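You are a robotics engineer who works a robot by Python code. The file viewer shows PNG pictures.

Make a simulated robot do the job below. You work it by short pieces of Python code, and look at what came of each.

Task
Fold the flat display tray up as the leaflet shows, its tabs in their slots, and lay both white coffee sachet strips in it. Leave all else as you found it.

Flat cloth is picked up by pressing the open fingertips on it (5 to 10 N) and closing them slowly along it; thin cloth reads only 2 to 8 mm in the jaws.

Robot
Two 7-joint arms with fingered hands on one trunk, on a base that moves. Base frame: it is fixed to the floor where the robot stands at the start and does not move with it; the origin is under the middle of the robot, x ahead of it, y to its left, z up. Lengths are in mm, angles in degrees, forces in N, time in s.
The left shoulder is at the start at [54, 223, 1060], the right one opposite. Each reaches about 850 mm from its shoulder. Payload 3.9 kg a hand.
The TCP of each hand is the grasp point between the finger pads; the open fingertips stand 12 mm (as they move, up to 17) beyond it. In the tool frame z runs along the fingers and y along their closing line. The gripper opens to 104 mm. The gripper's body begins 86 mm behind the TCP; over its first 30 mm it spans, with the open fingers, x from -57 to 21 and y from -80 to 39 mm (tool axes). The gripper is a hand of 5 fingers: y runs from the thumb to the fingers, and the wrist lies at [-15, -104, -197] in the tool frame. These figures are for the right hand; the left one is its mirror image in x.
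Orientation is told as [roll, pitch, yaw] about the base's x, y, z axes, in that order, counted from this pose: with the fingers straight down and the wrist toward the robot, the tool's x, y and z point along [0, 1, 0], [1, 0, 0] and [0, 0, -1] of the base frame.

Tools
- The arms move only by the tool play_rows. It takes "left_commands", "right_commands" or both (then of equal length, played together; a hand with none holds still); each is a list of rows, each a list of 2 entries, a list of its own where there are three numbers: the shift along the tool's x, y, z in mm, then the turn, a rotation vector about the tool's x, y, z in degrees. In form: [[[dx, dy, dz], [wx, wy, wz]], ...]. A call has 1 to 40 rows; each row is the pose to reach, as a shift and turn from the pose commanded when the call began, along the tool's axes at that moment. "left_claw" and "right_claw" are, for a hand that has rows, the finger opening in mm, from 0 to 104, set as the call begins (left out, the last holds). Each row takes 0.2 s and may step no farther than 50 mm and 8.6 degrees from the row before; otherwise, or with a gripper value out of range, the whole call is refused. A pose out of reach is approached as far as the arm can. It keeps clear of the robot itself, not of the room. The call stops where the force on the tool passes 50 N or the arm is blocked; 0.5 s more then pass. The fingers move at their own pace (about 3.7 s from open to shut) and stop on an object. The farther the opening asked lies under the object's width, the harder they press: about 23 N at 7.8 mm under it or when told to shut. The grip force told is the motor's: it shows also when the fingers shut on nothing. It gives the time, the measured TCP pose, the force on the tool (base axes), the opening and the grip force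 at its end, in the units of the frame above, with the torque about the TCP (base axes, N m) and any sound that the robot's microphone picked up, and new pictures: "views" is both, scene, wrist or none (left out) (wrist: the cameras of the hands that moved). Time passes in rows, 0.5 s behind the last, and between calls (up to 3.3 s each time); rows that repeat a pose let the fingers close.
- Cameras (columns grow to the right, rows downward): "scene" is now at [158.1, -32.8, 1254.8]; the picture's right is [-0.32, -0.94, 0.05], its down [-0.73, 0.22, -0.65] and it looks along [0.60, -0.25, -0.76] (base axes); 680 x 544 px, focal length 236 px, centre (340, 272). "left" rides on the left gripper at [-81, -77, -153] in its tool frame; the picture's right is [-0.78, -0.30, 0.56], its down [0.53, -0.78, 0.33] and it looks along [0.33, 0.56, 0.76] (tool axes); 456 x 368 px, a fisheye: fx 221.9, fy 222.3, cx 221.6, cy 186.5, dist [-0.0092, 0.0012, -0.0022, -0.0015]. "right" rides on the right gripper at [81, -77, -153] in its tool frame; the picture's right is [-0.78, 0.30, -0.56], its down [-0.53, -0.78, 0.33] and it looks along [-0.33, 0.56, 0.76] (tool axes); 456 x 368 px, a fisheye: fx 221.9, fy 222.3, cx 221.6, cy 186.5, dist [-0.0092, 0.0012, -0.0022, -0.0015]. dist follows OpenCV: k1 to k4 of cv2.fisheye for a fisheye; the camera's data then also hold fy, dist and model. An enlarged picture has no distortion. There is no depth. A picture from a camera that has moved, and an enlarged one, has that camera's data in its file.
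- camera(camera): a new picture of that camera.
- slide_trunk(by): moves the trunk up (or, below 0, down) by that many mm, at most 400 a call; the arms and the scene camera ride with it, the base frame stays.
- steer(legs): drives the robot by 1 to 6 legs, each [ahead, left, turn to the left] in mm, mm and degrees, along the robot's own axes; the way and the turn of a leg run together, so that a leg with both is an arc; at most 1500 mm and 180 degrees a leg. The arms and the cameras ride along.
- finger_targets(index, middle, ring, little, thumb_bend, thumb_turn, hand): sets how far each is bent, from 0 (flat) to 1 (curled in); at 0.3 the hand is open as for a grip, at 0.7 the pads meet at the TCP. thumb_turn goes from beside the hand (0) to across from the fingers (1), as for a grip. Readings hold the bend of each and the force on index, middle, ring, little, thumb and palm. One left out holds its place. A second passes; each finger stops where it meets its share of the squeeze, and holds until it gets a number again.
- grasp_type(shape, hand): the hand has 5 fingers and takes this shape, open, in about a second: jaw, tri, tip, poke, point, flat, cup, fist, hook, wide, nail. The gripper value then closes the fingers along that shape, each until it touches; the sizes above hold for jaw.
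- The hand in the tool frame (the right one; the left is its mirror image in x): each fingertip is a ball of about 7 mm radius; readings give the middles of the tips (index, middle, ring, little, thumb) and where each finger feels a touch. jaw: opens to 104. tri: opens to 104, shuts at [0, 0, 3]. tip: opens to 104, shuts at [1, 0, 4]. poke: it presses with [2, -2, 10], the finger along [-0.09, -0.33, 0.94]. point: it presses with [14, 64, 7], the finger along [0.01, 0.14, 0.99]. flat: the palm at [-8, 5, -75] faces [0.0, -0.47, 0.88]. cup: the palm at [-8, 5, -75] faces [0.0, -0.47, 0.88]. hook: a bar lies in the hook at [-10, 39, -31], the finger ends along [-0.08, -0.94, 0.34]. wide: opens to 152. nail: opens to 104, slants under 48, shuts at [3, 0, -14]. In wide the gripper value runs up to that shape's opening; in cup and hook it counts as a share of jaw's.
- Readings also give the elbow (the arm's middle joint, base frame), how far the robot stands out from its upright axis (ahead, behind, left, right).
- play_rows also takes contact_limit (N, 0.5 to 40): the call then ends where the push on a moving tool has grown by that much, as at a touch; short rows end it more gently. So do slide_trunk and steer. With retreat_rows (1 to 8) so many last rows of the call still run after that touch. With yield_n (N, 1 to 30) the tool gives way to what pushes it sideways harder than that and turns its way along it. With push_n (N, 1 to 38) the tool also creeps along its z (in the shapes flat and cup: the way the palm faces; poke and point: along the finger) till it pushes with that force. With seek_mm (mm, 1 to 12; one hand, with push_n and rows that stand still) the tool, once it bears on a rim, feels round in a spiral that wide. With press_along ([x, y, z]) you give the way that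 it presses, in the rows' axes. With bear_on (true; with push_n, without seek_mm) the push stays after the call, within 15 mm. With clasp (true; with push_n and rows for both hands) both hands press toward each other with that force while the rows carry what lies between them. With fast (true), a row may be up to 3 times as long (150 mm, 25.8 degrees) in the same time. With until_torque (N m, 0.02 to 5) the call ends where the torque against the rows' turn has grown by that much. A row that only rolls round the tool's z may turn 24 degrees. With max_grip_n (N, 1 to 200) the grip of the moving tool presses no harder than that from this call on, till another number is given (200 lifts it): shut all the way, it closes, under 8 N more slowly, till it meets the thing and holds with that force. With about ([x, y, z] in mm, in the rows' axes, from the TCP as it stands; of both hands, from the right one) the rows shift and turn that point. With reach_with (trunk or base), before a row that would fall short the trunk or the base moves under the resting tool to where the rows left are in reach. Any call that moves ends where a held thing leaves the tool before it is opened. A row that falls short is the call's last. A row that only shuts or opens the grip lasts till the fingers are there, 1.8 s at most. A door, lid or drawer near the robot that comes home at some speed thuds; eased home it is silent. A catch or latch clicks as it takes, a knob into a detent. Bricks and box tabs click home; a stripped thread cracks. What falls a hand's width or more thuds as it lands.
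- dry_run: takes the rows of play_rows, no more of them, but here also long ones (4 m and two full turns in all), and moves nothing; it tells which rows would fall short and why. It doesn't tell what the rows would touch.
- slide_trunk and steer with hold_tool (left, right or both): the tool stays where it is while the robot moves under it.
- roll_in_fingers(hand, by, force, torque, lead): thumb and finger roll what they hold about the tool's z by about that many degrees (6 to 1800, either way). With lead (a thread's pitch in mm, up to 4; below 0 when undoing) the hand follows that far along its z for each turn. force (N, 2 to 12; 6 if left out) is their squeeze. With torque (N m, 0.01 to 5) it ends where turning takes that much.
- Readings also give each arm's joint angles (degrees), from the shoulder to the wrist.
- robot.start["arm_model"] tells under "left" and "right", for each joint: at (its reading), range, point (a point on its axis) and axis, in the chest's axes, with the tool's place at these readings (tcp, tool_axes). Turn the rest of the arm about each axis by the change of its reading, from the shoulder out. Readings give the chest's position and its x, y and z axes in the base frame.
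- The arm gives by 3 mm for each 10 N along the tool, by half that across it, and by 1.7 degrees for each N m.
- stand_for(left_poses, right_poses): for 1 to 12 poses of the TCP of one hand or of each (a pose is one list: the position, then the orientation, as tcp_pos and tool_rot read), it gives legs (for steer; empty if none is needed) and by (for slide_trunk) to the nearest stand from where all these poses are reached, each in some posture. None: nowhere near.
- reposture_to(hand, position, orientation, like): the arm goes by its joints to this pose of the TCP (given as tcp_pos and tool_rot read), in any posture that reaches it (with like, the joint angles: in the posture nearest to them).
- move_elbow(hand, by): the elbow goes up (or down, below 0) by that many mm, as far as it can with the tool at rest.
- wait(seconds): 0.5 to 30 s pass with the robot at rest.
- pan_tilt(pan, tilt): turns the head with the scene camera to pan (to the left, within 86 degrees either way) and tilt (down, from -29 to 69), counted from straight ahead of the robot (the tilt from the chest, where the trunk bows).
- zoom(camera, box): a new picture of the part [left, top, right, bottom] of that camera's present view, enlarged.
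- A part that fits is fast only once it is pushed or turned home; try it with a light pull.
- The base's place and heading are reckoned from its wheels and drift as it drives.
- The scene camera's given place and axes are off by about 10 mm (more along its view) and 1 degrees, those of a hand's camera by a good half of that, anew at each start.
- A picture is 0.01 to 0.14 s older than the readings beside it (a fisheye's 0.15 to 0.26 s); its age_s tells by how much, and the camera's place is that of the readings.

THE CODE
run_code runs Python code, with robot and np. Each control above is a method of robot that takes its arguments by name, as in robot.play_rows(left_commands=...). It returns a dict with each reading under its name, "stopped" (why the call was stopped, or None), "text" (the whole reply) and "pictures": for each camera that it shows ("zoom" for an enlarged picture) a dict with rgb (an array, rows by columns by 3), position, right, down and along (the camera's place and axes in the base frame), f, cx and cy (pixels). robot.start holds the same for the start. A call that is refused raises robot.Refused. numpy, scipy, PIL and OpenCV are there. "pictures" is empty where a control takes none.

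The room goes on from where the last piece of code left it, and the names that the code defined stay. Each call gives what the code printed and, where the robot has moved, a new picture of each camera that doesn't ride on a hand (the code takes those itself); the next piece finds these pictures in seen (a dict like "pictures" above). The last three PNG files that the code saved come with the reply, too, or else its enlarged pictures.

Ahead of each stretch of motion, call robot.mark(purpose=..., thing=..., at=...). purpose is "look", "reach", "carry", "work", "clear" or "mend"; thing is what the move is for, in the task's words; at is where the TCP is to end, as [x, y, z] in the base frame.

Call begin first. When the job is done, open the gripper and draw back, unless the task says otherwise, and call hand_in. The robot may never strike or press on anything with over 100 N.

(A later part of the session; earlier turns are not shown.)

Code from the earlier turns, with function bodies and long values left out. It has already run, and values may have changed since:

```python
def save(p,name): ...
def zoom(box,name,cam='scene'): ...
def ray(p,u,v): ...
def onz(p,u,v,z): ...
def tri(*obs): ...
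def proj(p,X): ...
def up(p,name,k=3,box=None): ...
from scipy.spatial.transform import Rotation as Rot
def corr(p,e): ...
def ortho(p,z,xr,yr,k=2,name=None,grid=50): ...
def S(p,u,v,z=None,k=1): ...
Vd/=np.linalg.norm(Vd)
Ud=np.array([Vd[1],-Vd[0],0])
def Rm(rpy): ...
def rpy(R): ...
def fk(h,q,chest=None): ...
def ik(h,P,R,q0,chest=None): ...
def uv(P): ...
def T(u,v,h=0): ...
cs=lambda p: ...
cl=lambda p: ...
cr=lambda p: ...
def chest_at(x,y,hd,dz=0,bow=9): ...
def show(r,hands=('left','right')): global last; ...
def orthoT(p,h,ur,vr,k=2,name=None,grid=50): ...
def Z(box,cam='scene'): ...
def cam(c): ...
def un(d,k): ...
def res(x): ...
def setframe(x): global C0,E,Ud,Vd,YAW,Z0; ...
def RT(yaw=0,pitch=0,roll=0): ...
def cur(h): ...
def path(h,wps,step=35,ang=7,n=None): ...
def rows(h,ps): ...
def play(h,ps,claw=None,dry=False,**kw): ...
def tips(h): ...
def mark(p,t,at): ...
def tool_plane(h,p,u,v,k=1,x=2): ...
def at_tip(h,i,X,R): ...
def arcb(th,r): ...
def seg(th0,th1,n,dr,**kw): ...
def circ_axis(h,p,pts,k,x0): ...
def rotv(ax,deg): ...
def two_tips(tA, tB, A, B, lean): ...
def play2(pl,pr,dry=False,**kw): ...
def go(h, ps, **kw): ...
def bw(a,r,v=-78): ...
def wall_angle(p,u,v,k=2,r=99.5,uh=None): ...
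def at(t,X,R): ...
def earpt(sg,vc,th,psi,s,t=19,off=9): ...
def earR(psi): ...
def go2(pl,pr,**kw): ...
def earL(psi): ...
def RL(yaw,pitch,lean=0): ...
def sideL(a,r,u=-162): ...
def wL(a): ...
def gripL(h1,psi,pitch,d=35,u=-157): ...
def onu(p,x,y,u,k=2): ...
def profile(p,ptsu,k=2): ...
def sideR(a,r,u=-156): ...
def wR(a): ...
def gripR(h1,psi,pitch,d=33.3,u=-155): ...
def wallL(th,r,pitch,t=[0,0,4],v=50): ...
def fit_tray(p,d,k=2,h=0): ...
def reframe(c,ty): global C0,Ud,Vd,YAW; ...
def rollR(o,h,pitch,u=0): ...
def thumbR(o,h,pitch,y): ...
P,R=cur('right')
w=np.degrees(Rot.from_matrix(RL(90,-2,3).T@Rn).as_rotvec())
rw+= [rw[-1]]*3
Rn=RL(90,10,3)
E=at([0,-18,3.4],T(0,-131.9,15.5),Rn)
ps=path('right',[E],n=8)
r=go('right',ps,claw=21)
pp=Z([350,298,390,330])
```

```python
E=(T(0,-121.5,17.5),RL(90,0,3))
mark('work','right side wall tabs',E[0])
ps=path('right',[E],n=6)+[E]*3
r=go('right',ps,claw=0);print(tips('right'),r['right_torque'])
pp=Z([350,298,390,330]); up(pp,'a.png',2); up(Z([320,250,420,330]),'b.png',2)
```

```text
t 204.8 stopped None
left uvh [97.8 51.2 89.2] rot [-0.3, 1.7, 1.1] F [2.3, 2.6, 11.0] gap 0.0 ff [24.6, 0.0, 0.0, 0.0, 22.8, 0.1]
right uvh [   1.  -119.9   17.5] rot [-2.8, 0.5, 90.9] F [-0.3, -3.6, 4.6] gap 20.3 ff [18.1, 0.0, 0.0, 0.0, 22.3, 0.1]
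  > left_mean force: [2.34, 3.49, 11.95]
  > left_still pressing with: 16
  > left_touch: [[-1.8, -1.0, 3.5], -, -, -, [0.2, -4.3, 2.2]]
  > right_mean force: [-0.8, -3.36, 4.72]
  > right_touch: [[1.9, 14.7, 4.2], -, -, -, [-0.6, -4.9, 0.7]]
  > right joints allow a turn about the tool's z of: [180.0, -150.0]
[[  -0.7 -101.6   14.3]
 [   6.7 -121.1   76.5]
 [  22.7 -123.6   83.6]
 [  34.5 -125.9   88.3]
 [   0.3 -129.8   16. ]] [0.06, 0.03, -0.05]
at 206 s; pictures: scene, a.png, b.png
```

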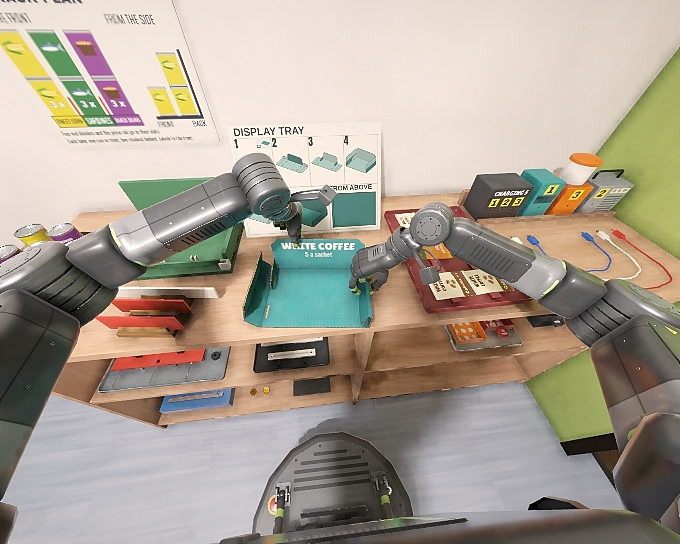

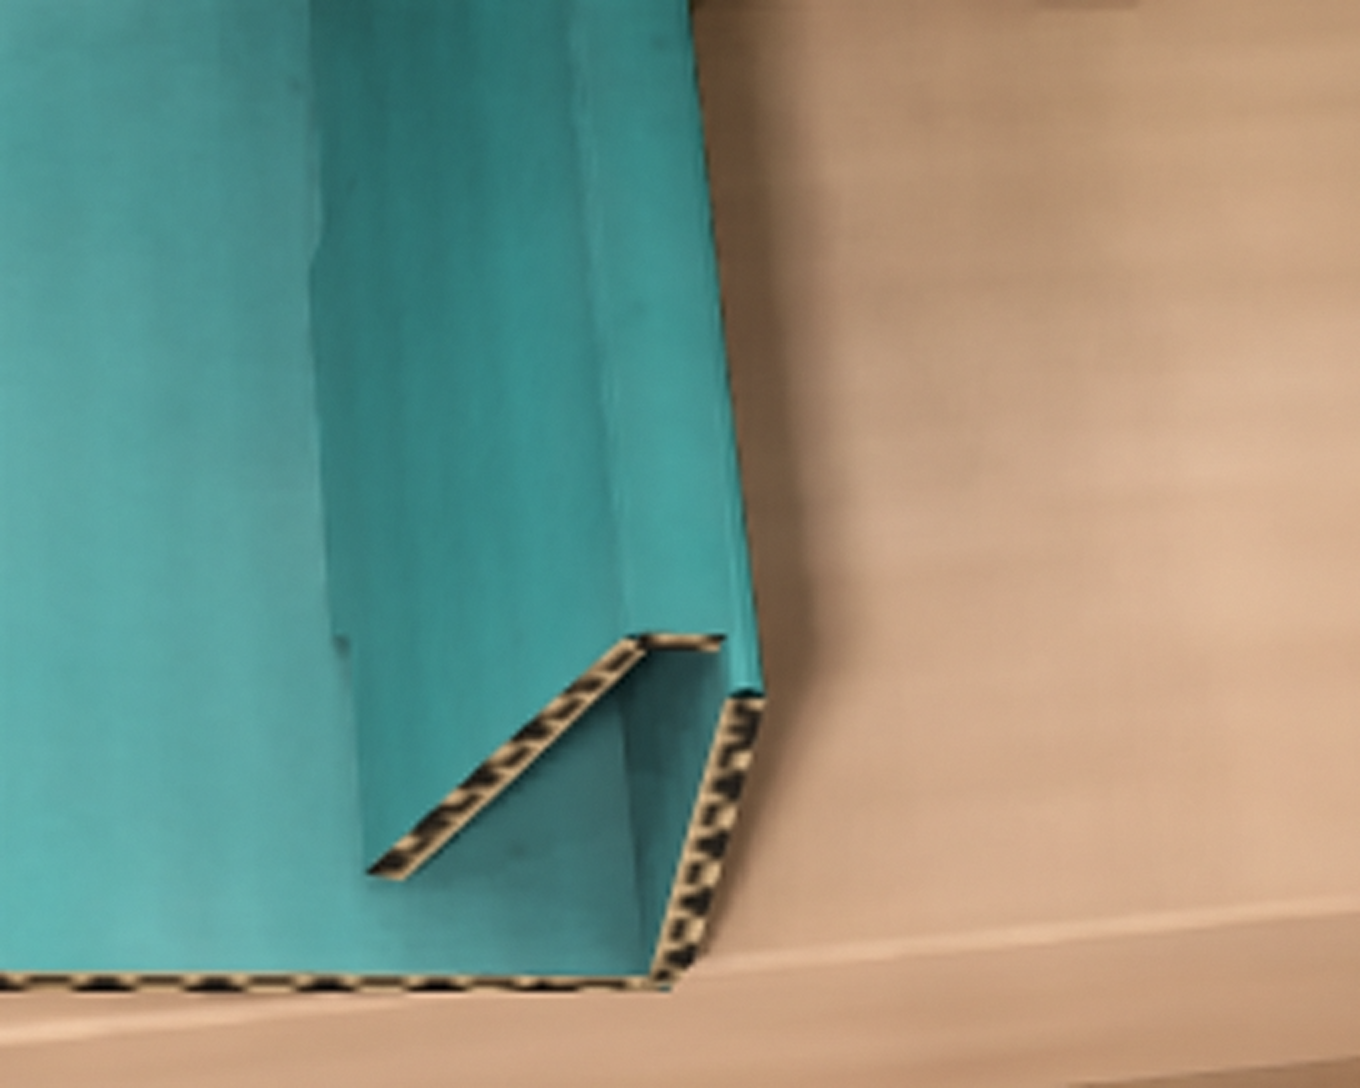

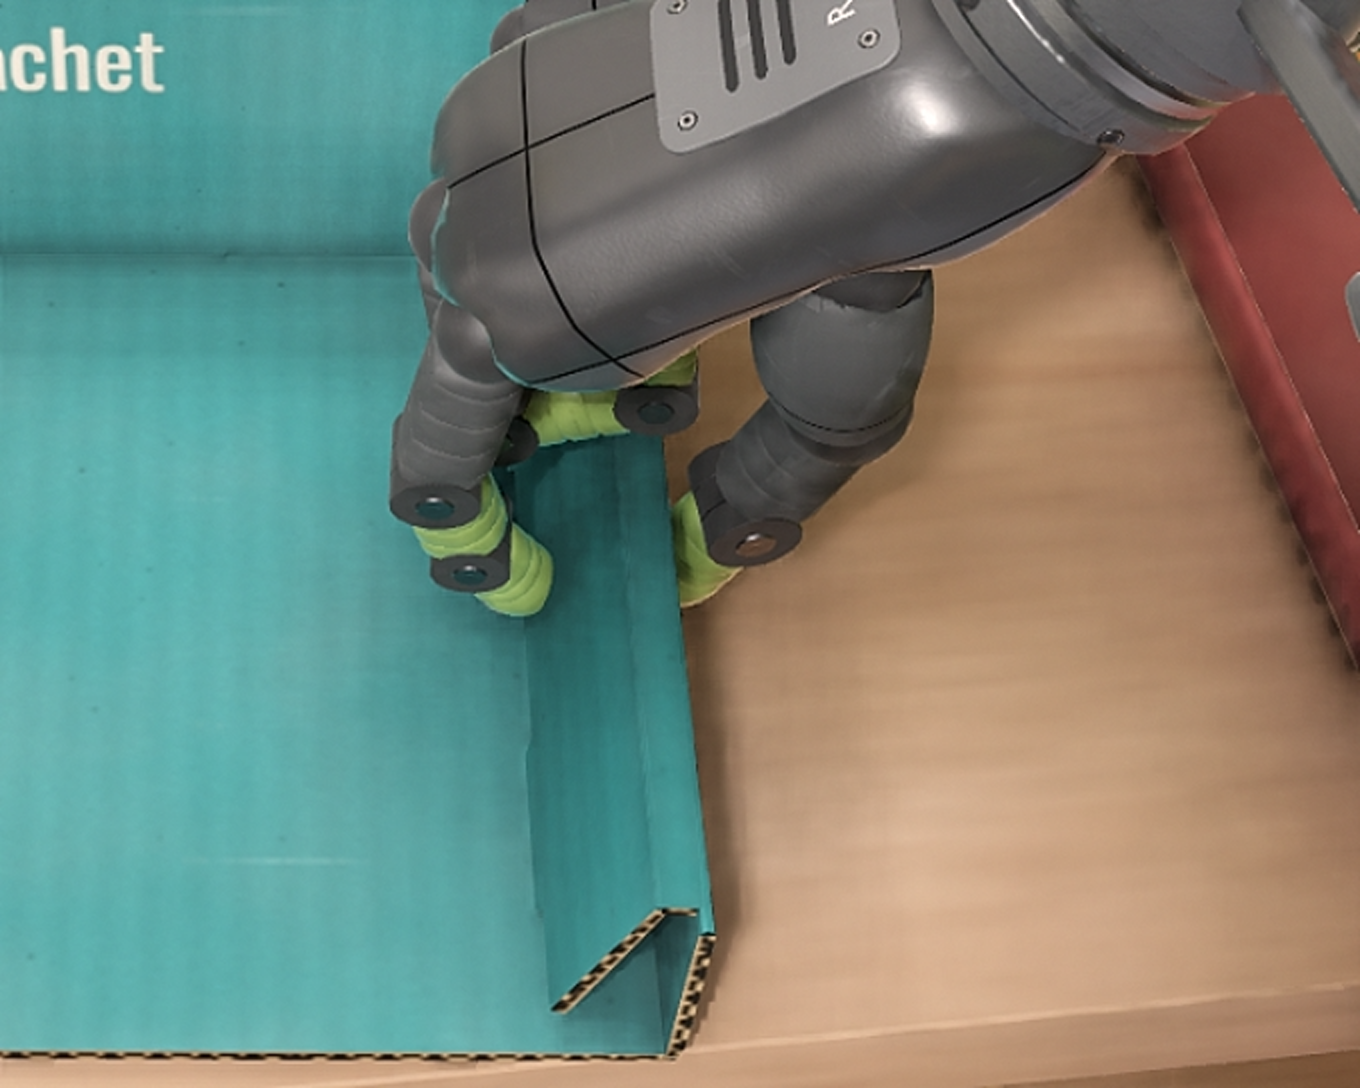

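```python
P,R=cur('right')
mark('work','right side wall tabs',P+[0,-7,1])
rw=[[[0,-6.0*k/6,-2.5*k/6],[-18*k/6,0,0]] for k in range(1,7)]
rw+= [rw[-1]]*3
r=robot.play_rows(right_commands=rw,about=[0,4,3]);show(r);print(tips('right'),r['right_torque'],r['right_fingertips'],r['right_bend'],r['right_grasp_force'])
pp=Z([350,298,390,330]); up(pp,'a.png',2); up(Z([320,250,420,330]),'b.png',2)
```

```text
t 208.0 stopped None
left uvh [97.6 49.8 89.4] rot [-0.3, 1.7, 1.1] F [3.0, 2.9, 11.3] gap 0.0 ff [25.1, 0.1, 0.1, 0.0, 22.6, 0.0]
right uvh [  -1.3 -127.1   17.4] rot [-2.9, -17.5, 92.2] F [-1.7, 0.4, 0.3] gap 19.3 ff [16.4, 4.2, 0.0, 0.1, 19.6, 0.1]
  > left_mean force: [3.55, 2.21, 11.09]
  > left_still pressing with: 16
  > left_touch: [[-2.3, -1.5, 4.1], -, -, -, [0.4, -2.6, 2.5]]
  > right_mean force: [-2.05, -0.9, 0.28]
  > right_touch: [[0.1, 14.7, 3.1], [-10.1, 15.5, -26.0], -, -, [-1.5, 0.2, -0.6]]
  > right joints allow a turn about the tool's z of: [180.0, -150.0]
[[  -0.9 -109.    19.2]
 [   6.  -146.4   72.4]
 [  20.7 -150.7   79.2]
 [  32.6 -154.    83. ]
 [  -0.5 -131.7   16.7]] [-0.16, -0.01, 0.01] [[-0.5, 17.8, 3.8], [-9.9, -2.0, -57.8], [-24.9, -4.2, -64.9], [-37.0, -6.4, -69.0], [-0.7, -4.6, -0.7]] [0.62, 1.0, 1.0, 1.0, 0.67, 1.0] 22.5
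at 208 s; pictures: scene, a.png, b.png
```

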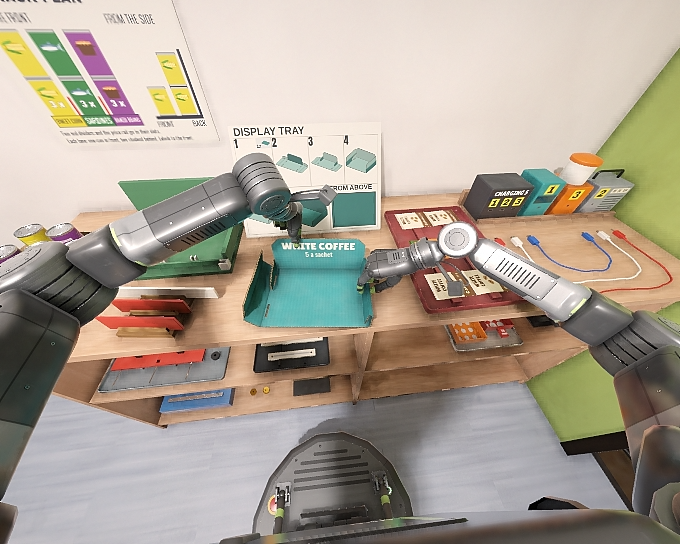

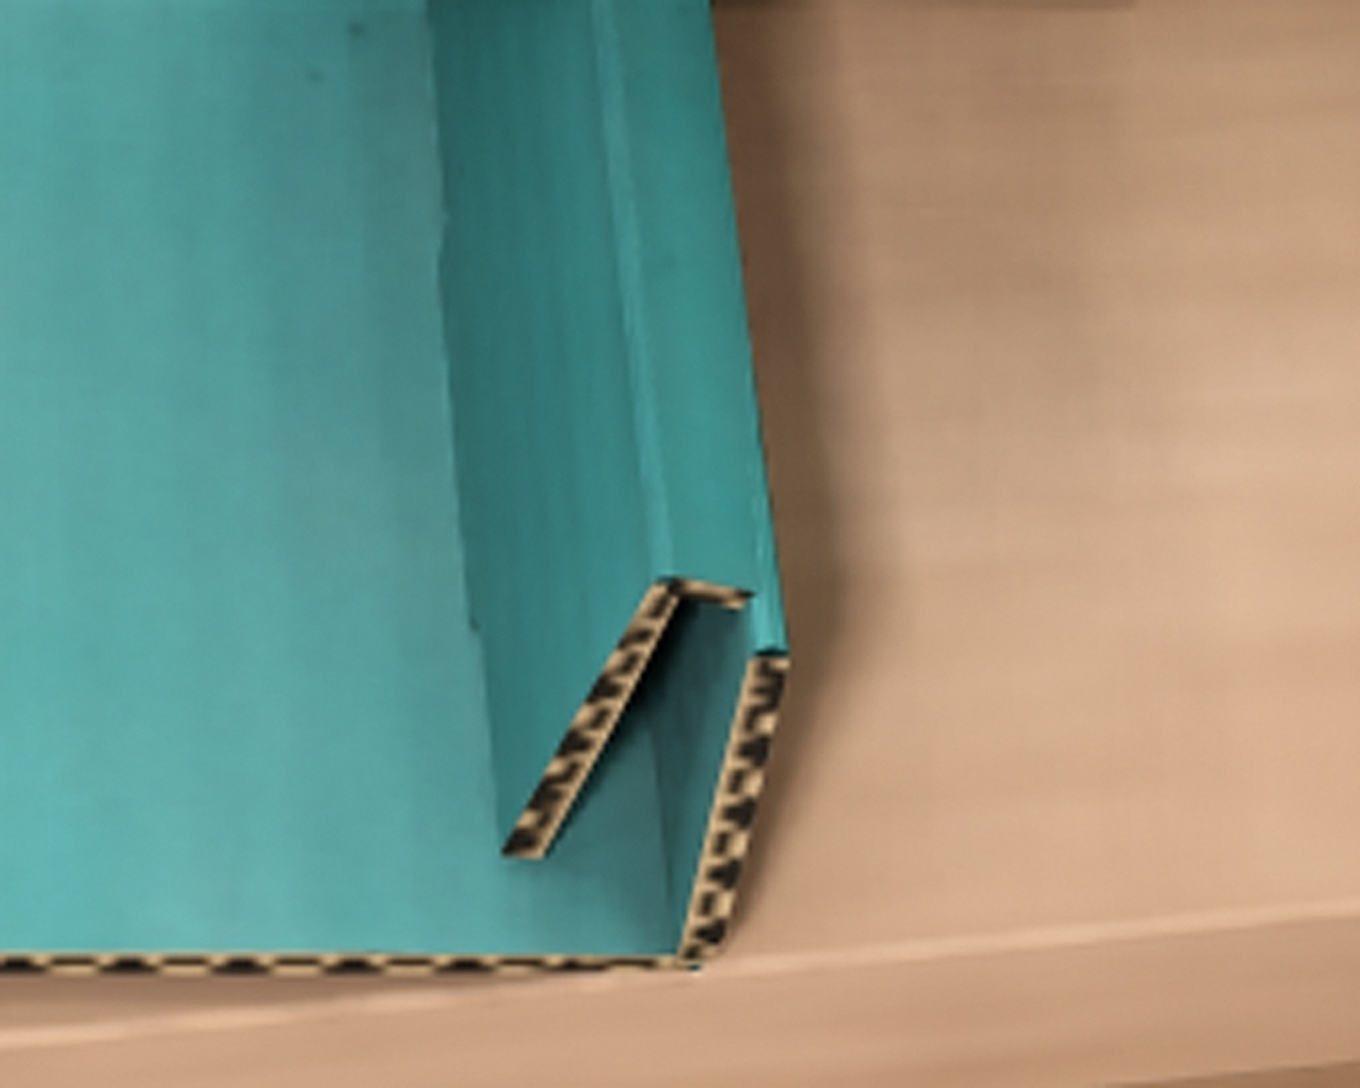

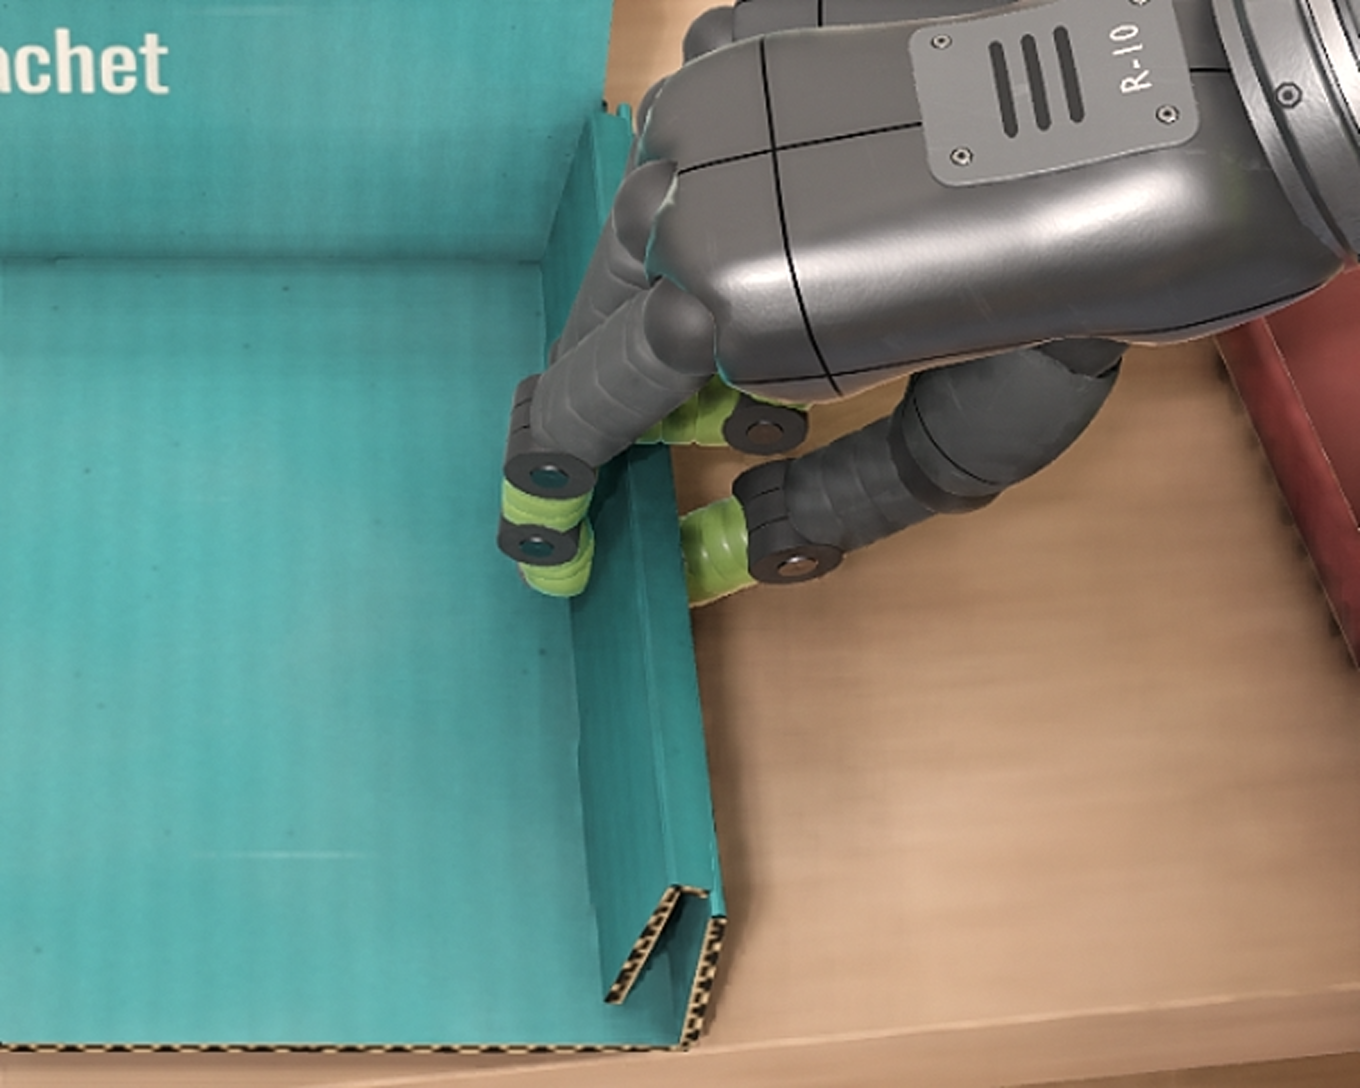

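```python
P,R=cur('right')
Rn=RL(90,-20,16); w=np.degrees(Rot.from_matrix(RL(90,-18,3).T@Rn).as_rotvec()); print(w)
mark('work','right side wall tabs',P+[0,-2,0])
rw=[[[0,-2.0*k/4,-0.8*k/4],list(w*k/4)] for k in range(1,5)]
rw+= [rw[-1]]*2
r=robot.play_rows(right_commands=rw,about=[0,6,2],right_claw=0);show(r);print(tips('right'),r['right_torque'],r['right_fingertips'],r['right_bend'],r['right_grasp_force'])
pp=Z([350,298,390,330]); up(pp,'a.png',2); up(Z([320,250,420,330]),'b.png',2)
```

```text
[ -2.  -12.3  -4.2]
t 209.5 stopped None
left uvh [97.6 49.5 89.4] rot [-0.3, 1.7, 0.9] F [2.5, 0.3, 11.8] gap 0.0 ff [24.8, 0.0, 0.0, 0.1, 23.3, 0.0]
right uvh [   0.  -128.    17.3] rot [-16.7, -18.8, 96.9] F [-1.3, 0.7, 0.3] gap 15.5 ff [19.6, 0.0, 0.0, 0.1, 18.9, 0.0]
  > left_mean force: [3.14, 1.64, 11.26]
  > left_still pressing with: 16
  > left_touch: [[-1.8, -1.7, 3.9], -, -, -, [0.5, -3.7, 3.4]]
  > right_mean force: [-0.65, 0.45, 0.31]
  > right_touch: [[0.4, 11.7, 1.8], -, -, -, [-0.3, 3.5, 0.8]]
  > right joints allow a turn about the tool's z of: [20.0, -160.0]
[[  -0.5 -112.1   20.1]
 [  -7.7 -150.1   72.9]
 [   7.8 -153.7   81.6]
 [  18.6 -157.1   87.9]
 [  -0.5 -129.6   17.8]] [-0.09, 0.03, 0.0] [[-0.3, 15.9, 2.7], [-7.7, -2.2, -59.8], [-24.9, -4.2, -64.9], [-37.0, -6.4, -69.0], [0.4, -1.3, -1.1]] [0.64, 1.0, 1.0, 1.0, 0.68, 1.0] 23.2
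at 210 s; pictures: scene, a.png, b.png
```

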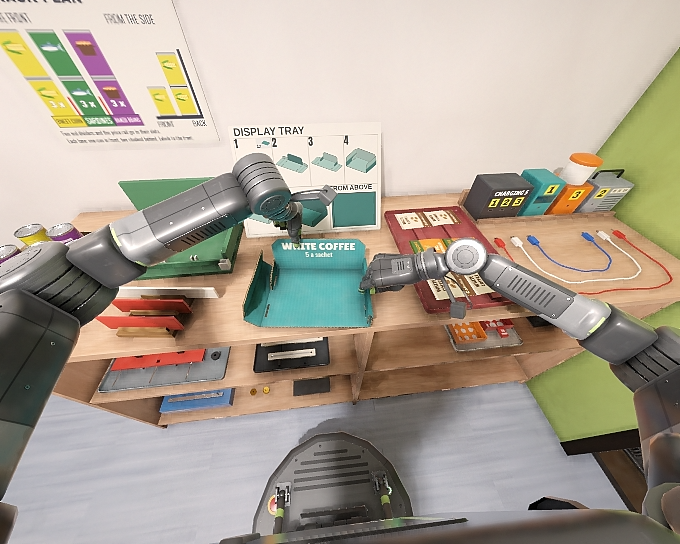

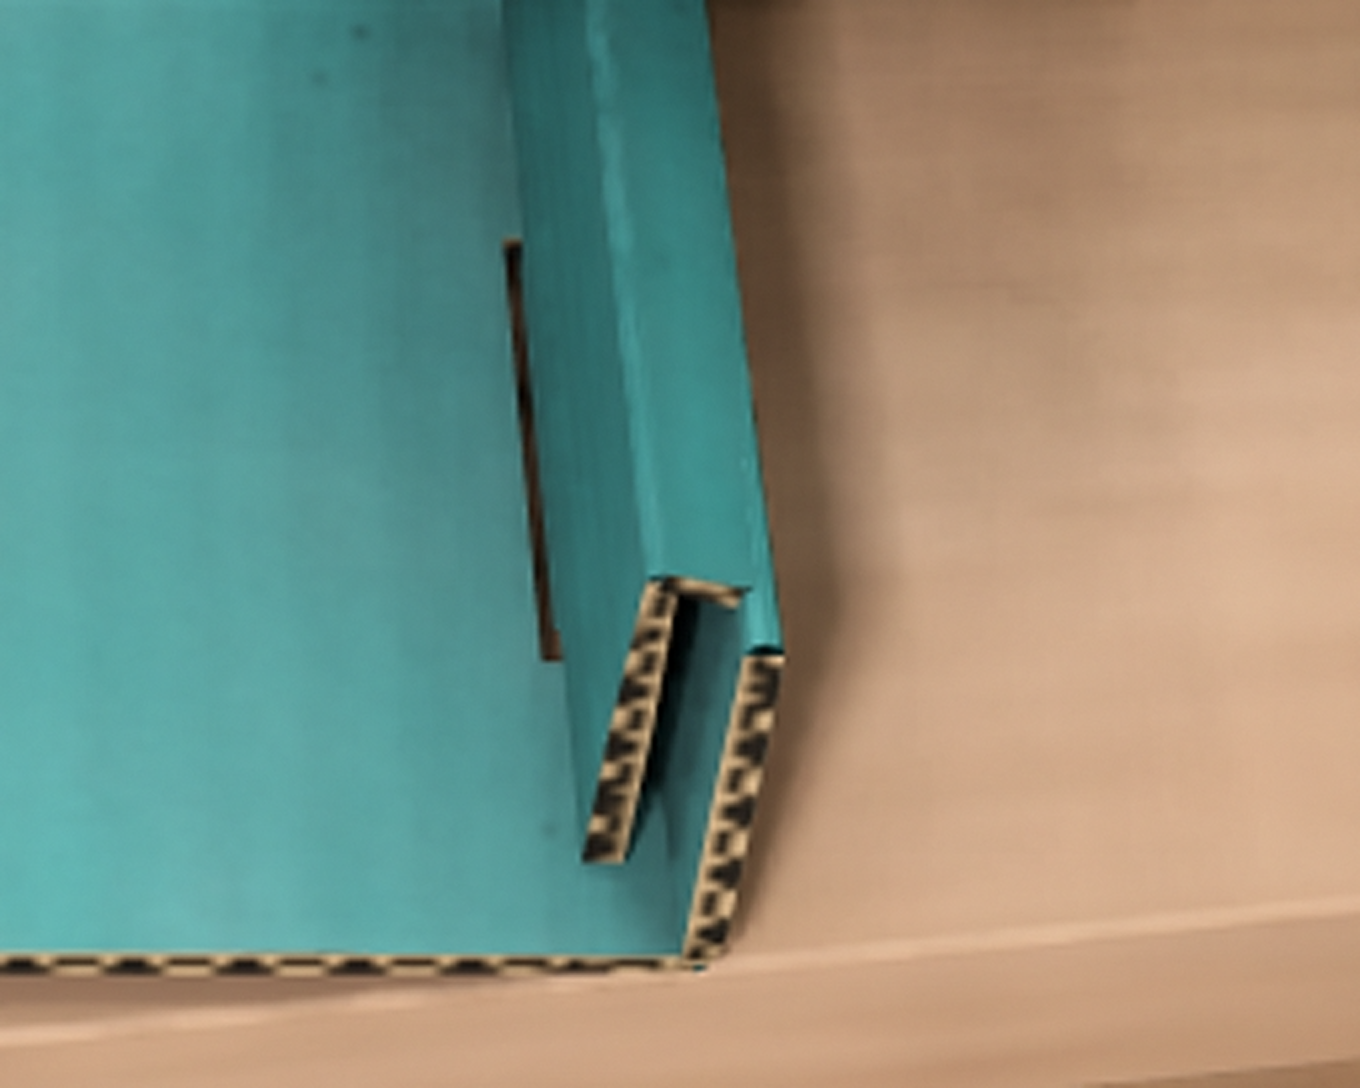

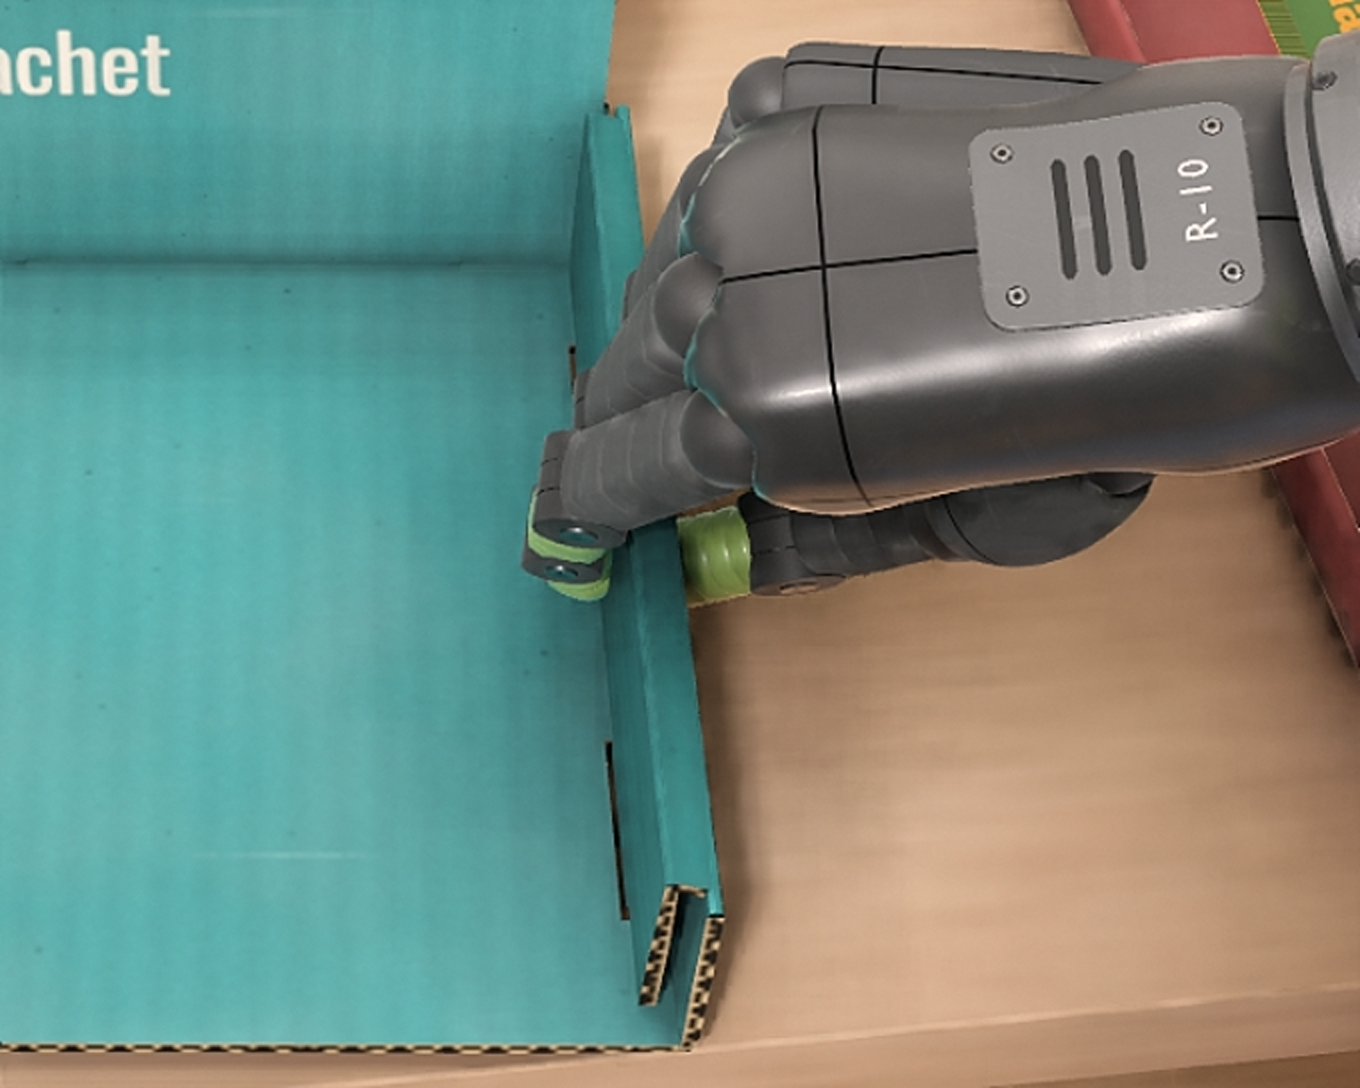

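```python
P,R=cur('right')
R0=RL(90,-20,16);Rn=RL(90,6,14); w=np.degrees(Rot.from_matrix(R0.T@Rn).as_rotvec()); d=R0.T@np.array([0,0,-6.0]); print(w,d)
mark('work','right side wall tabs',P+[0,0,-3])
rw=[[list(d*k/5),list(w*k/5)] for k in range(1,6)]
rw+= [rw[-1]]*1
r=robot.play_rows(right_commands=rw,about=[0,7.5,1.3]);show(r);print(tips('right'),r['right_torque'],r['right_fingertips'],r['right_bend'],r['right_grasp_force'])
pp=Z([350,298,390,330]); up(pp,'a.png',2); up(Z([320,250,420,330]),'b.png',2)
```

```text
[26.   2.   0.2] [ 1.7 -2.   5.4]
t 211.0 stopped None
left uvh [96.5 49.9 89. ] rot [-0.3, 1.6, 1.0] F [1.9, 1.4, 10.8] gap 0.0 ff [24.7, 0.0, 0.0, 0.1, 24.0, 0.0]
right uvh [  -2.  -126.6   16.4] rot [-14.2, 6.1, 89.6] F [-1.5, 2.7, 4.4] gap 14.9 ff [20.1, 0.1, 0.1, 0.1, 17.6, 0.0]
  > left_still pressing with: 16
  > left_touch: [[-2.2, -2.0, 4.2], -, -, -, [-1.5, -3.7, 3.1]]
  > right_touch: [[0.3, 9.7, 3.0], -, -, -, [-1.9, 0.5, -0.2]]
  > right joints allow a turn about the tool's z of: [100.0, -170.0]
[[  -2.1 -113.1   12.5]
 [  -9.  -122.3   76.2]
 [   6.3 -123.7   85.5]
 [  17.  -125.5   92.6]
 [  -1.6 -131.3   15.7]] [0.13, 0.01, 0.01] [[1.1, 13.9, 2.3], [-7.7, -2.2, -59.8], [-24.9, -4.2, -64.9], [-37.0, -6.4, -69.0], [-0.2, -4.5, 1.3]] [0.66, 1.0, 1.0, 1.0, 0.69, 1.0] 23.1
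at 211 s; pictures: scene, a.png, b.png
```

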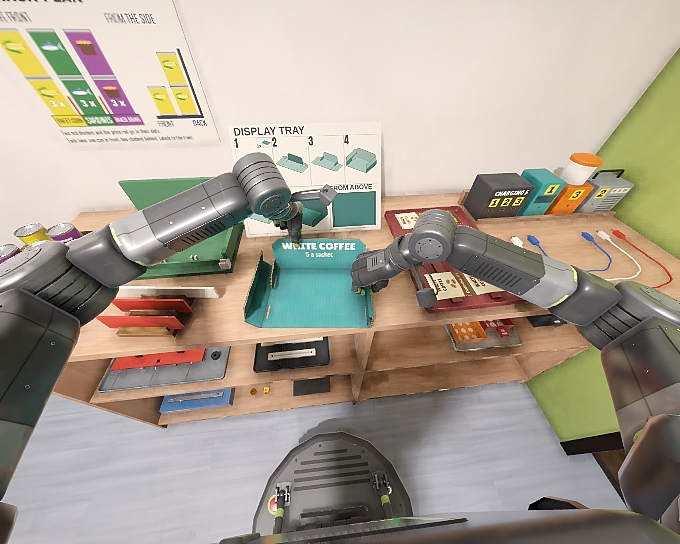

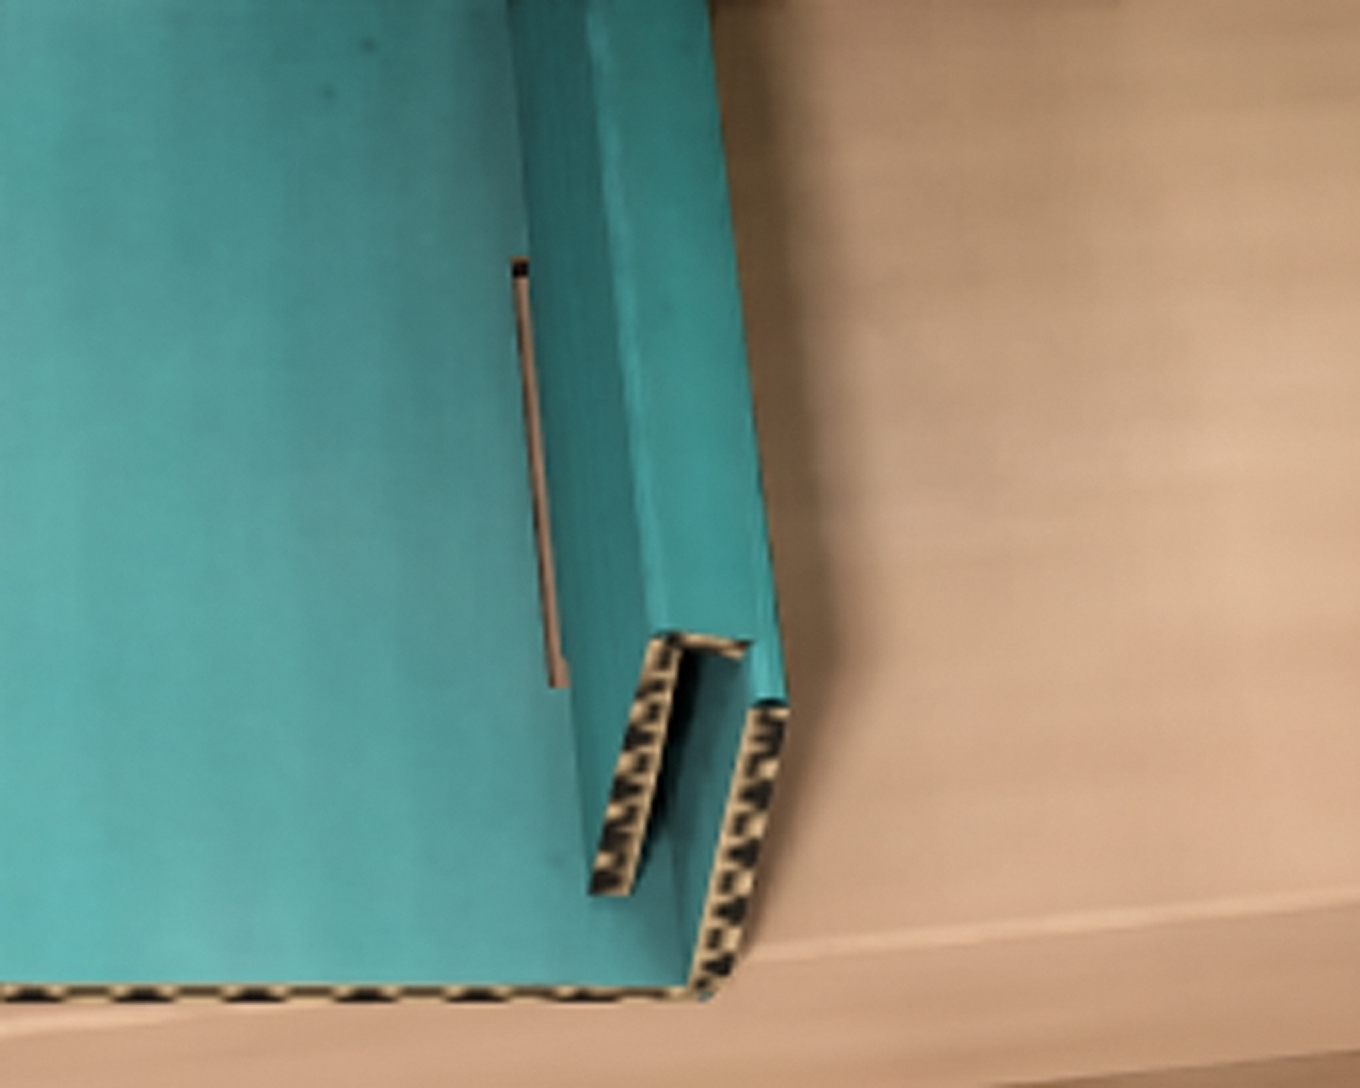

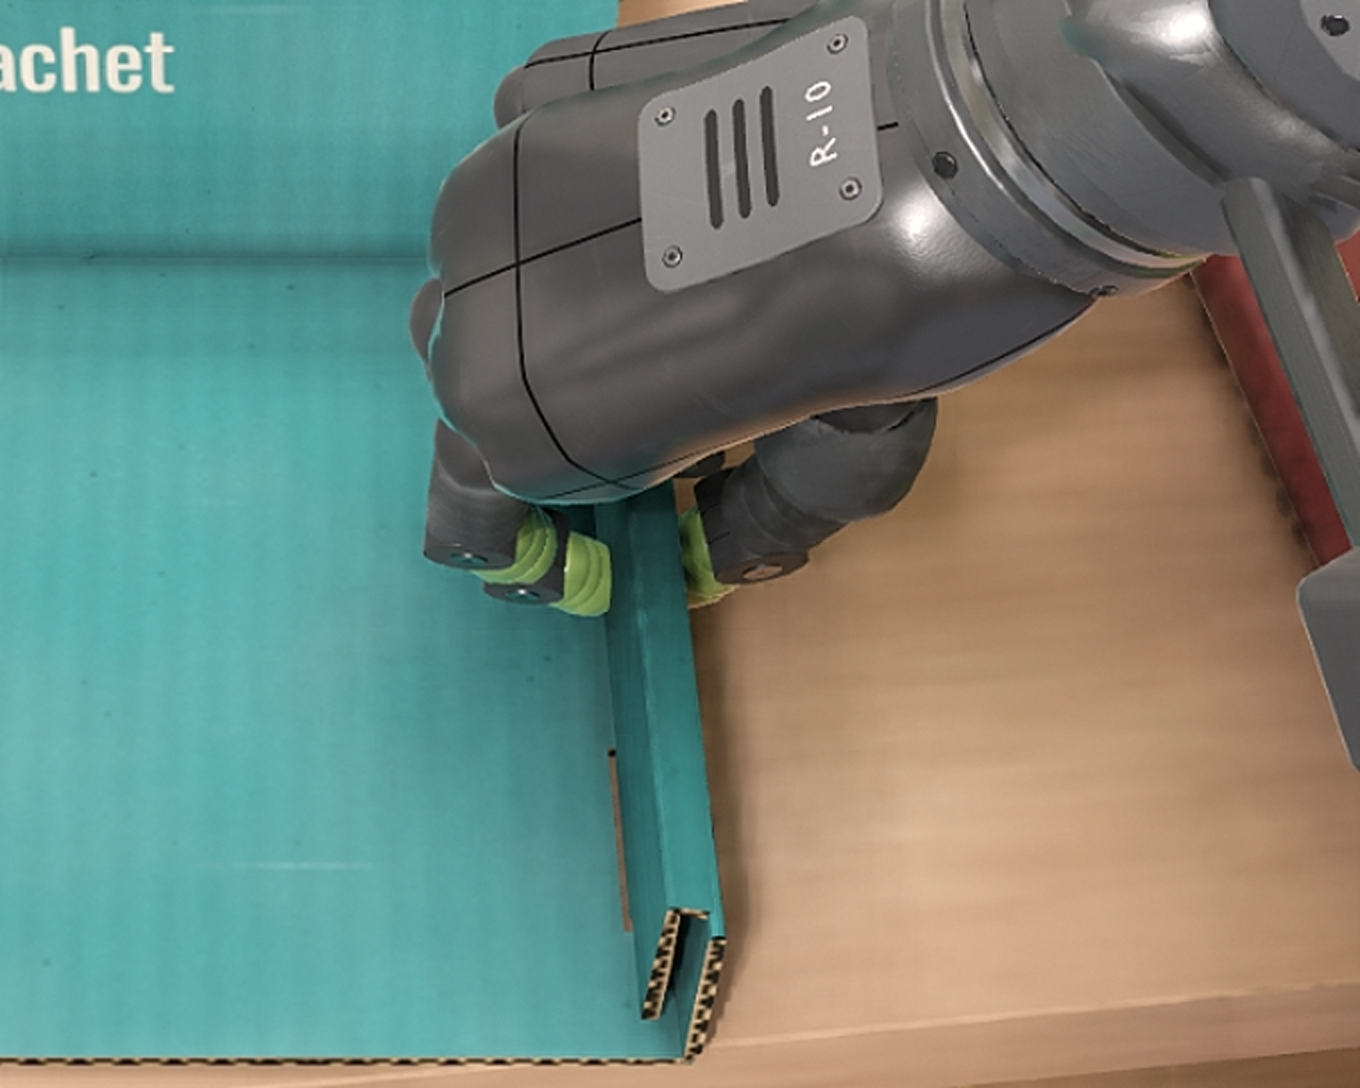

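```python
P,R=cur('right')
R0=RL(90,6,14);Rn=RL(90,10,14); w=np.degrees(Rot.from_matrix(R0.T@Rn).as_rotvec()); d=R0.T@(np.array([0,0,-4.5])+1.0*Vd)
mark('work','right side wall tabs',P+[0,1,-2])
rw=[[list(d*k/3),list(w*k/3)] for k in range(1,4)]
rw+= [rw[-1]]*2
r=robot.play_rows(right_commands=rw,about=[0,-0.5,1.3],max_grip_n=13);show(r);print(tips('right'),r['right_torque'],r['right_fingertips'],r['right_bend'],r['right_grasp_force'])
pp=Z([350,298,390,330]); up(pp,'a.png',2); up(Z([320,250,420,330]),'b.png',2)
```

```text
t 212.2 stopped None
left uvh [96.3 49.7 89.2] rot [-0.3, 1.5, 1.0] F [3.4, 0.2, 11.3] gap 0.0 ff [24.7, 0.1, 0.1, 0.1, 23.0, 0.0]
right uvh [  -0.8 -126.2   15.6] rot [-14.5, 10.0, 88.6] F [-2.2, 0.2, 9.9] gap 16.7 ff [11.1, 0.1, 0.0, 0.0, 10.9, 0.0]
  > left_mean force: [2.8, 0.98, 11.06]
  > left_still pressing with: 16
  > left_touch: [[-1.9, -0.8, 4.1], -, -, -, [0.5, -3.5, 3.1]]
  > right_mean force: [-2.73, 0.88, 9.88]
  > right_touch: [[2.0, 8.8, 2.8], -, -, -, [-0.3, -0.8, 0.4]]
  > right joints allow a turn about the tool's z of: [100.0, -170.0]
  > heard: click, click
[[  -2.6 -113.3   11.4]
 [  -7.9 -117.6   74.9]
 [   7.5 -118.7   84.4]
 [  18.1 -120.1   91.6]
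 [   0.  -131.9   15.9]] [0.16, 0.04, -0.06] [[2.8, 13.3, 1.3], [-7.7, -2.2, -59.8], [-24.9, -4.2, -64.9], [-37.0, -6.4, -69.0], [-0.8, -5.7, 1.0]] [0.67, 1.0, 1.0, 1.0, 0.67, 1.0] 13.2
at 212 s; pictures: scene, a.png, b.png
```

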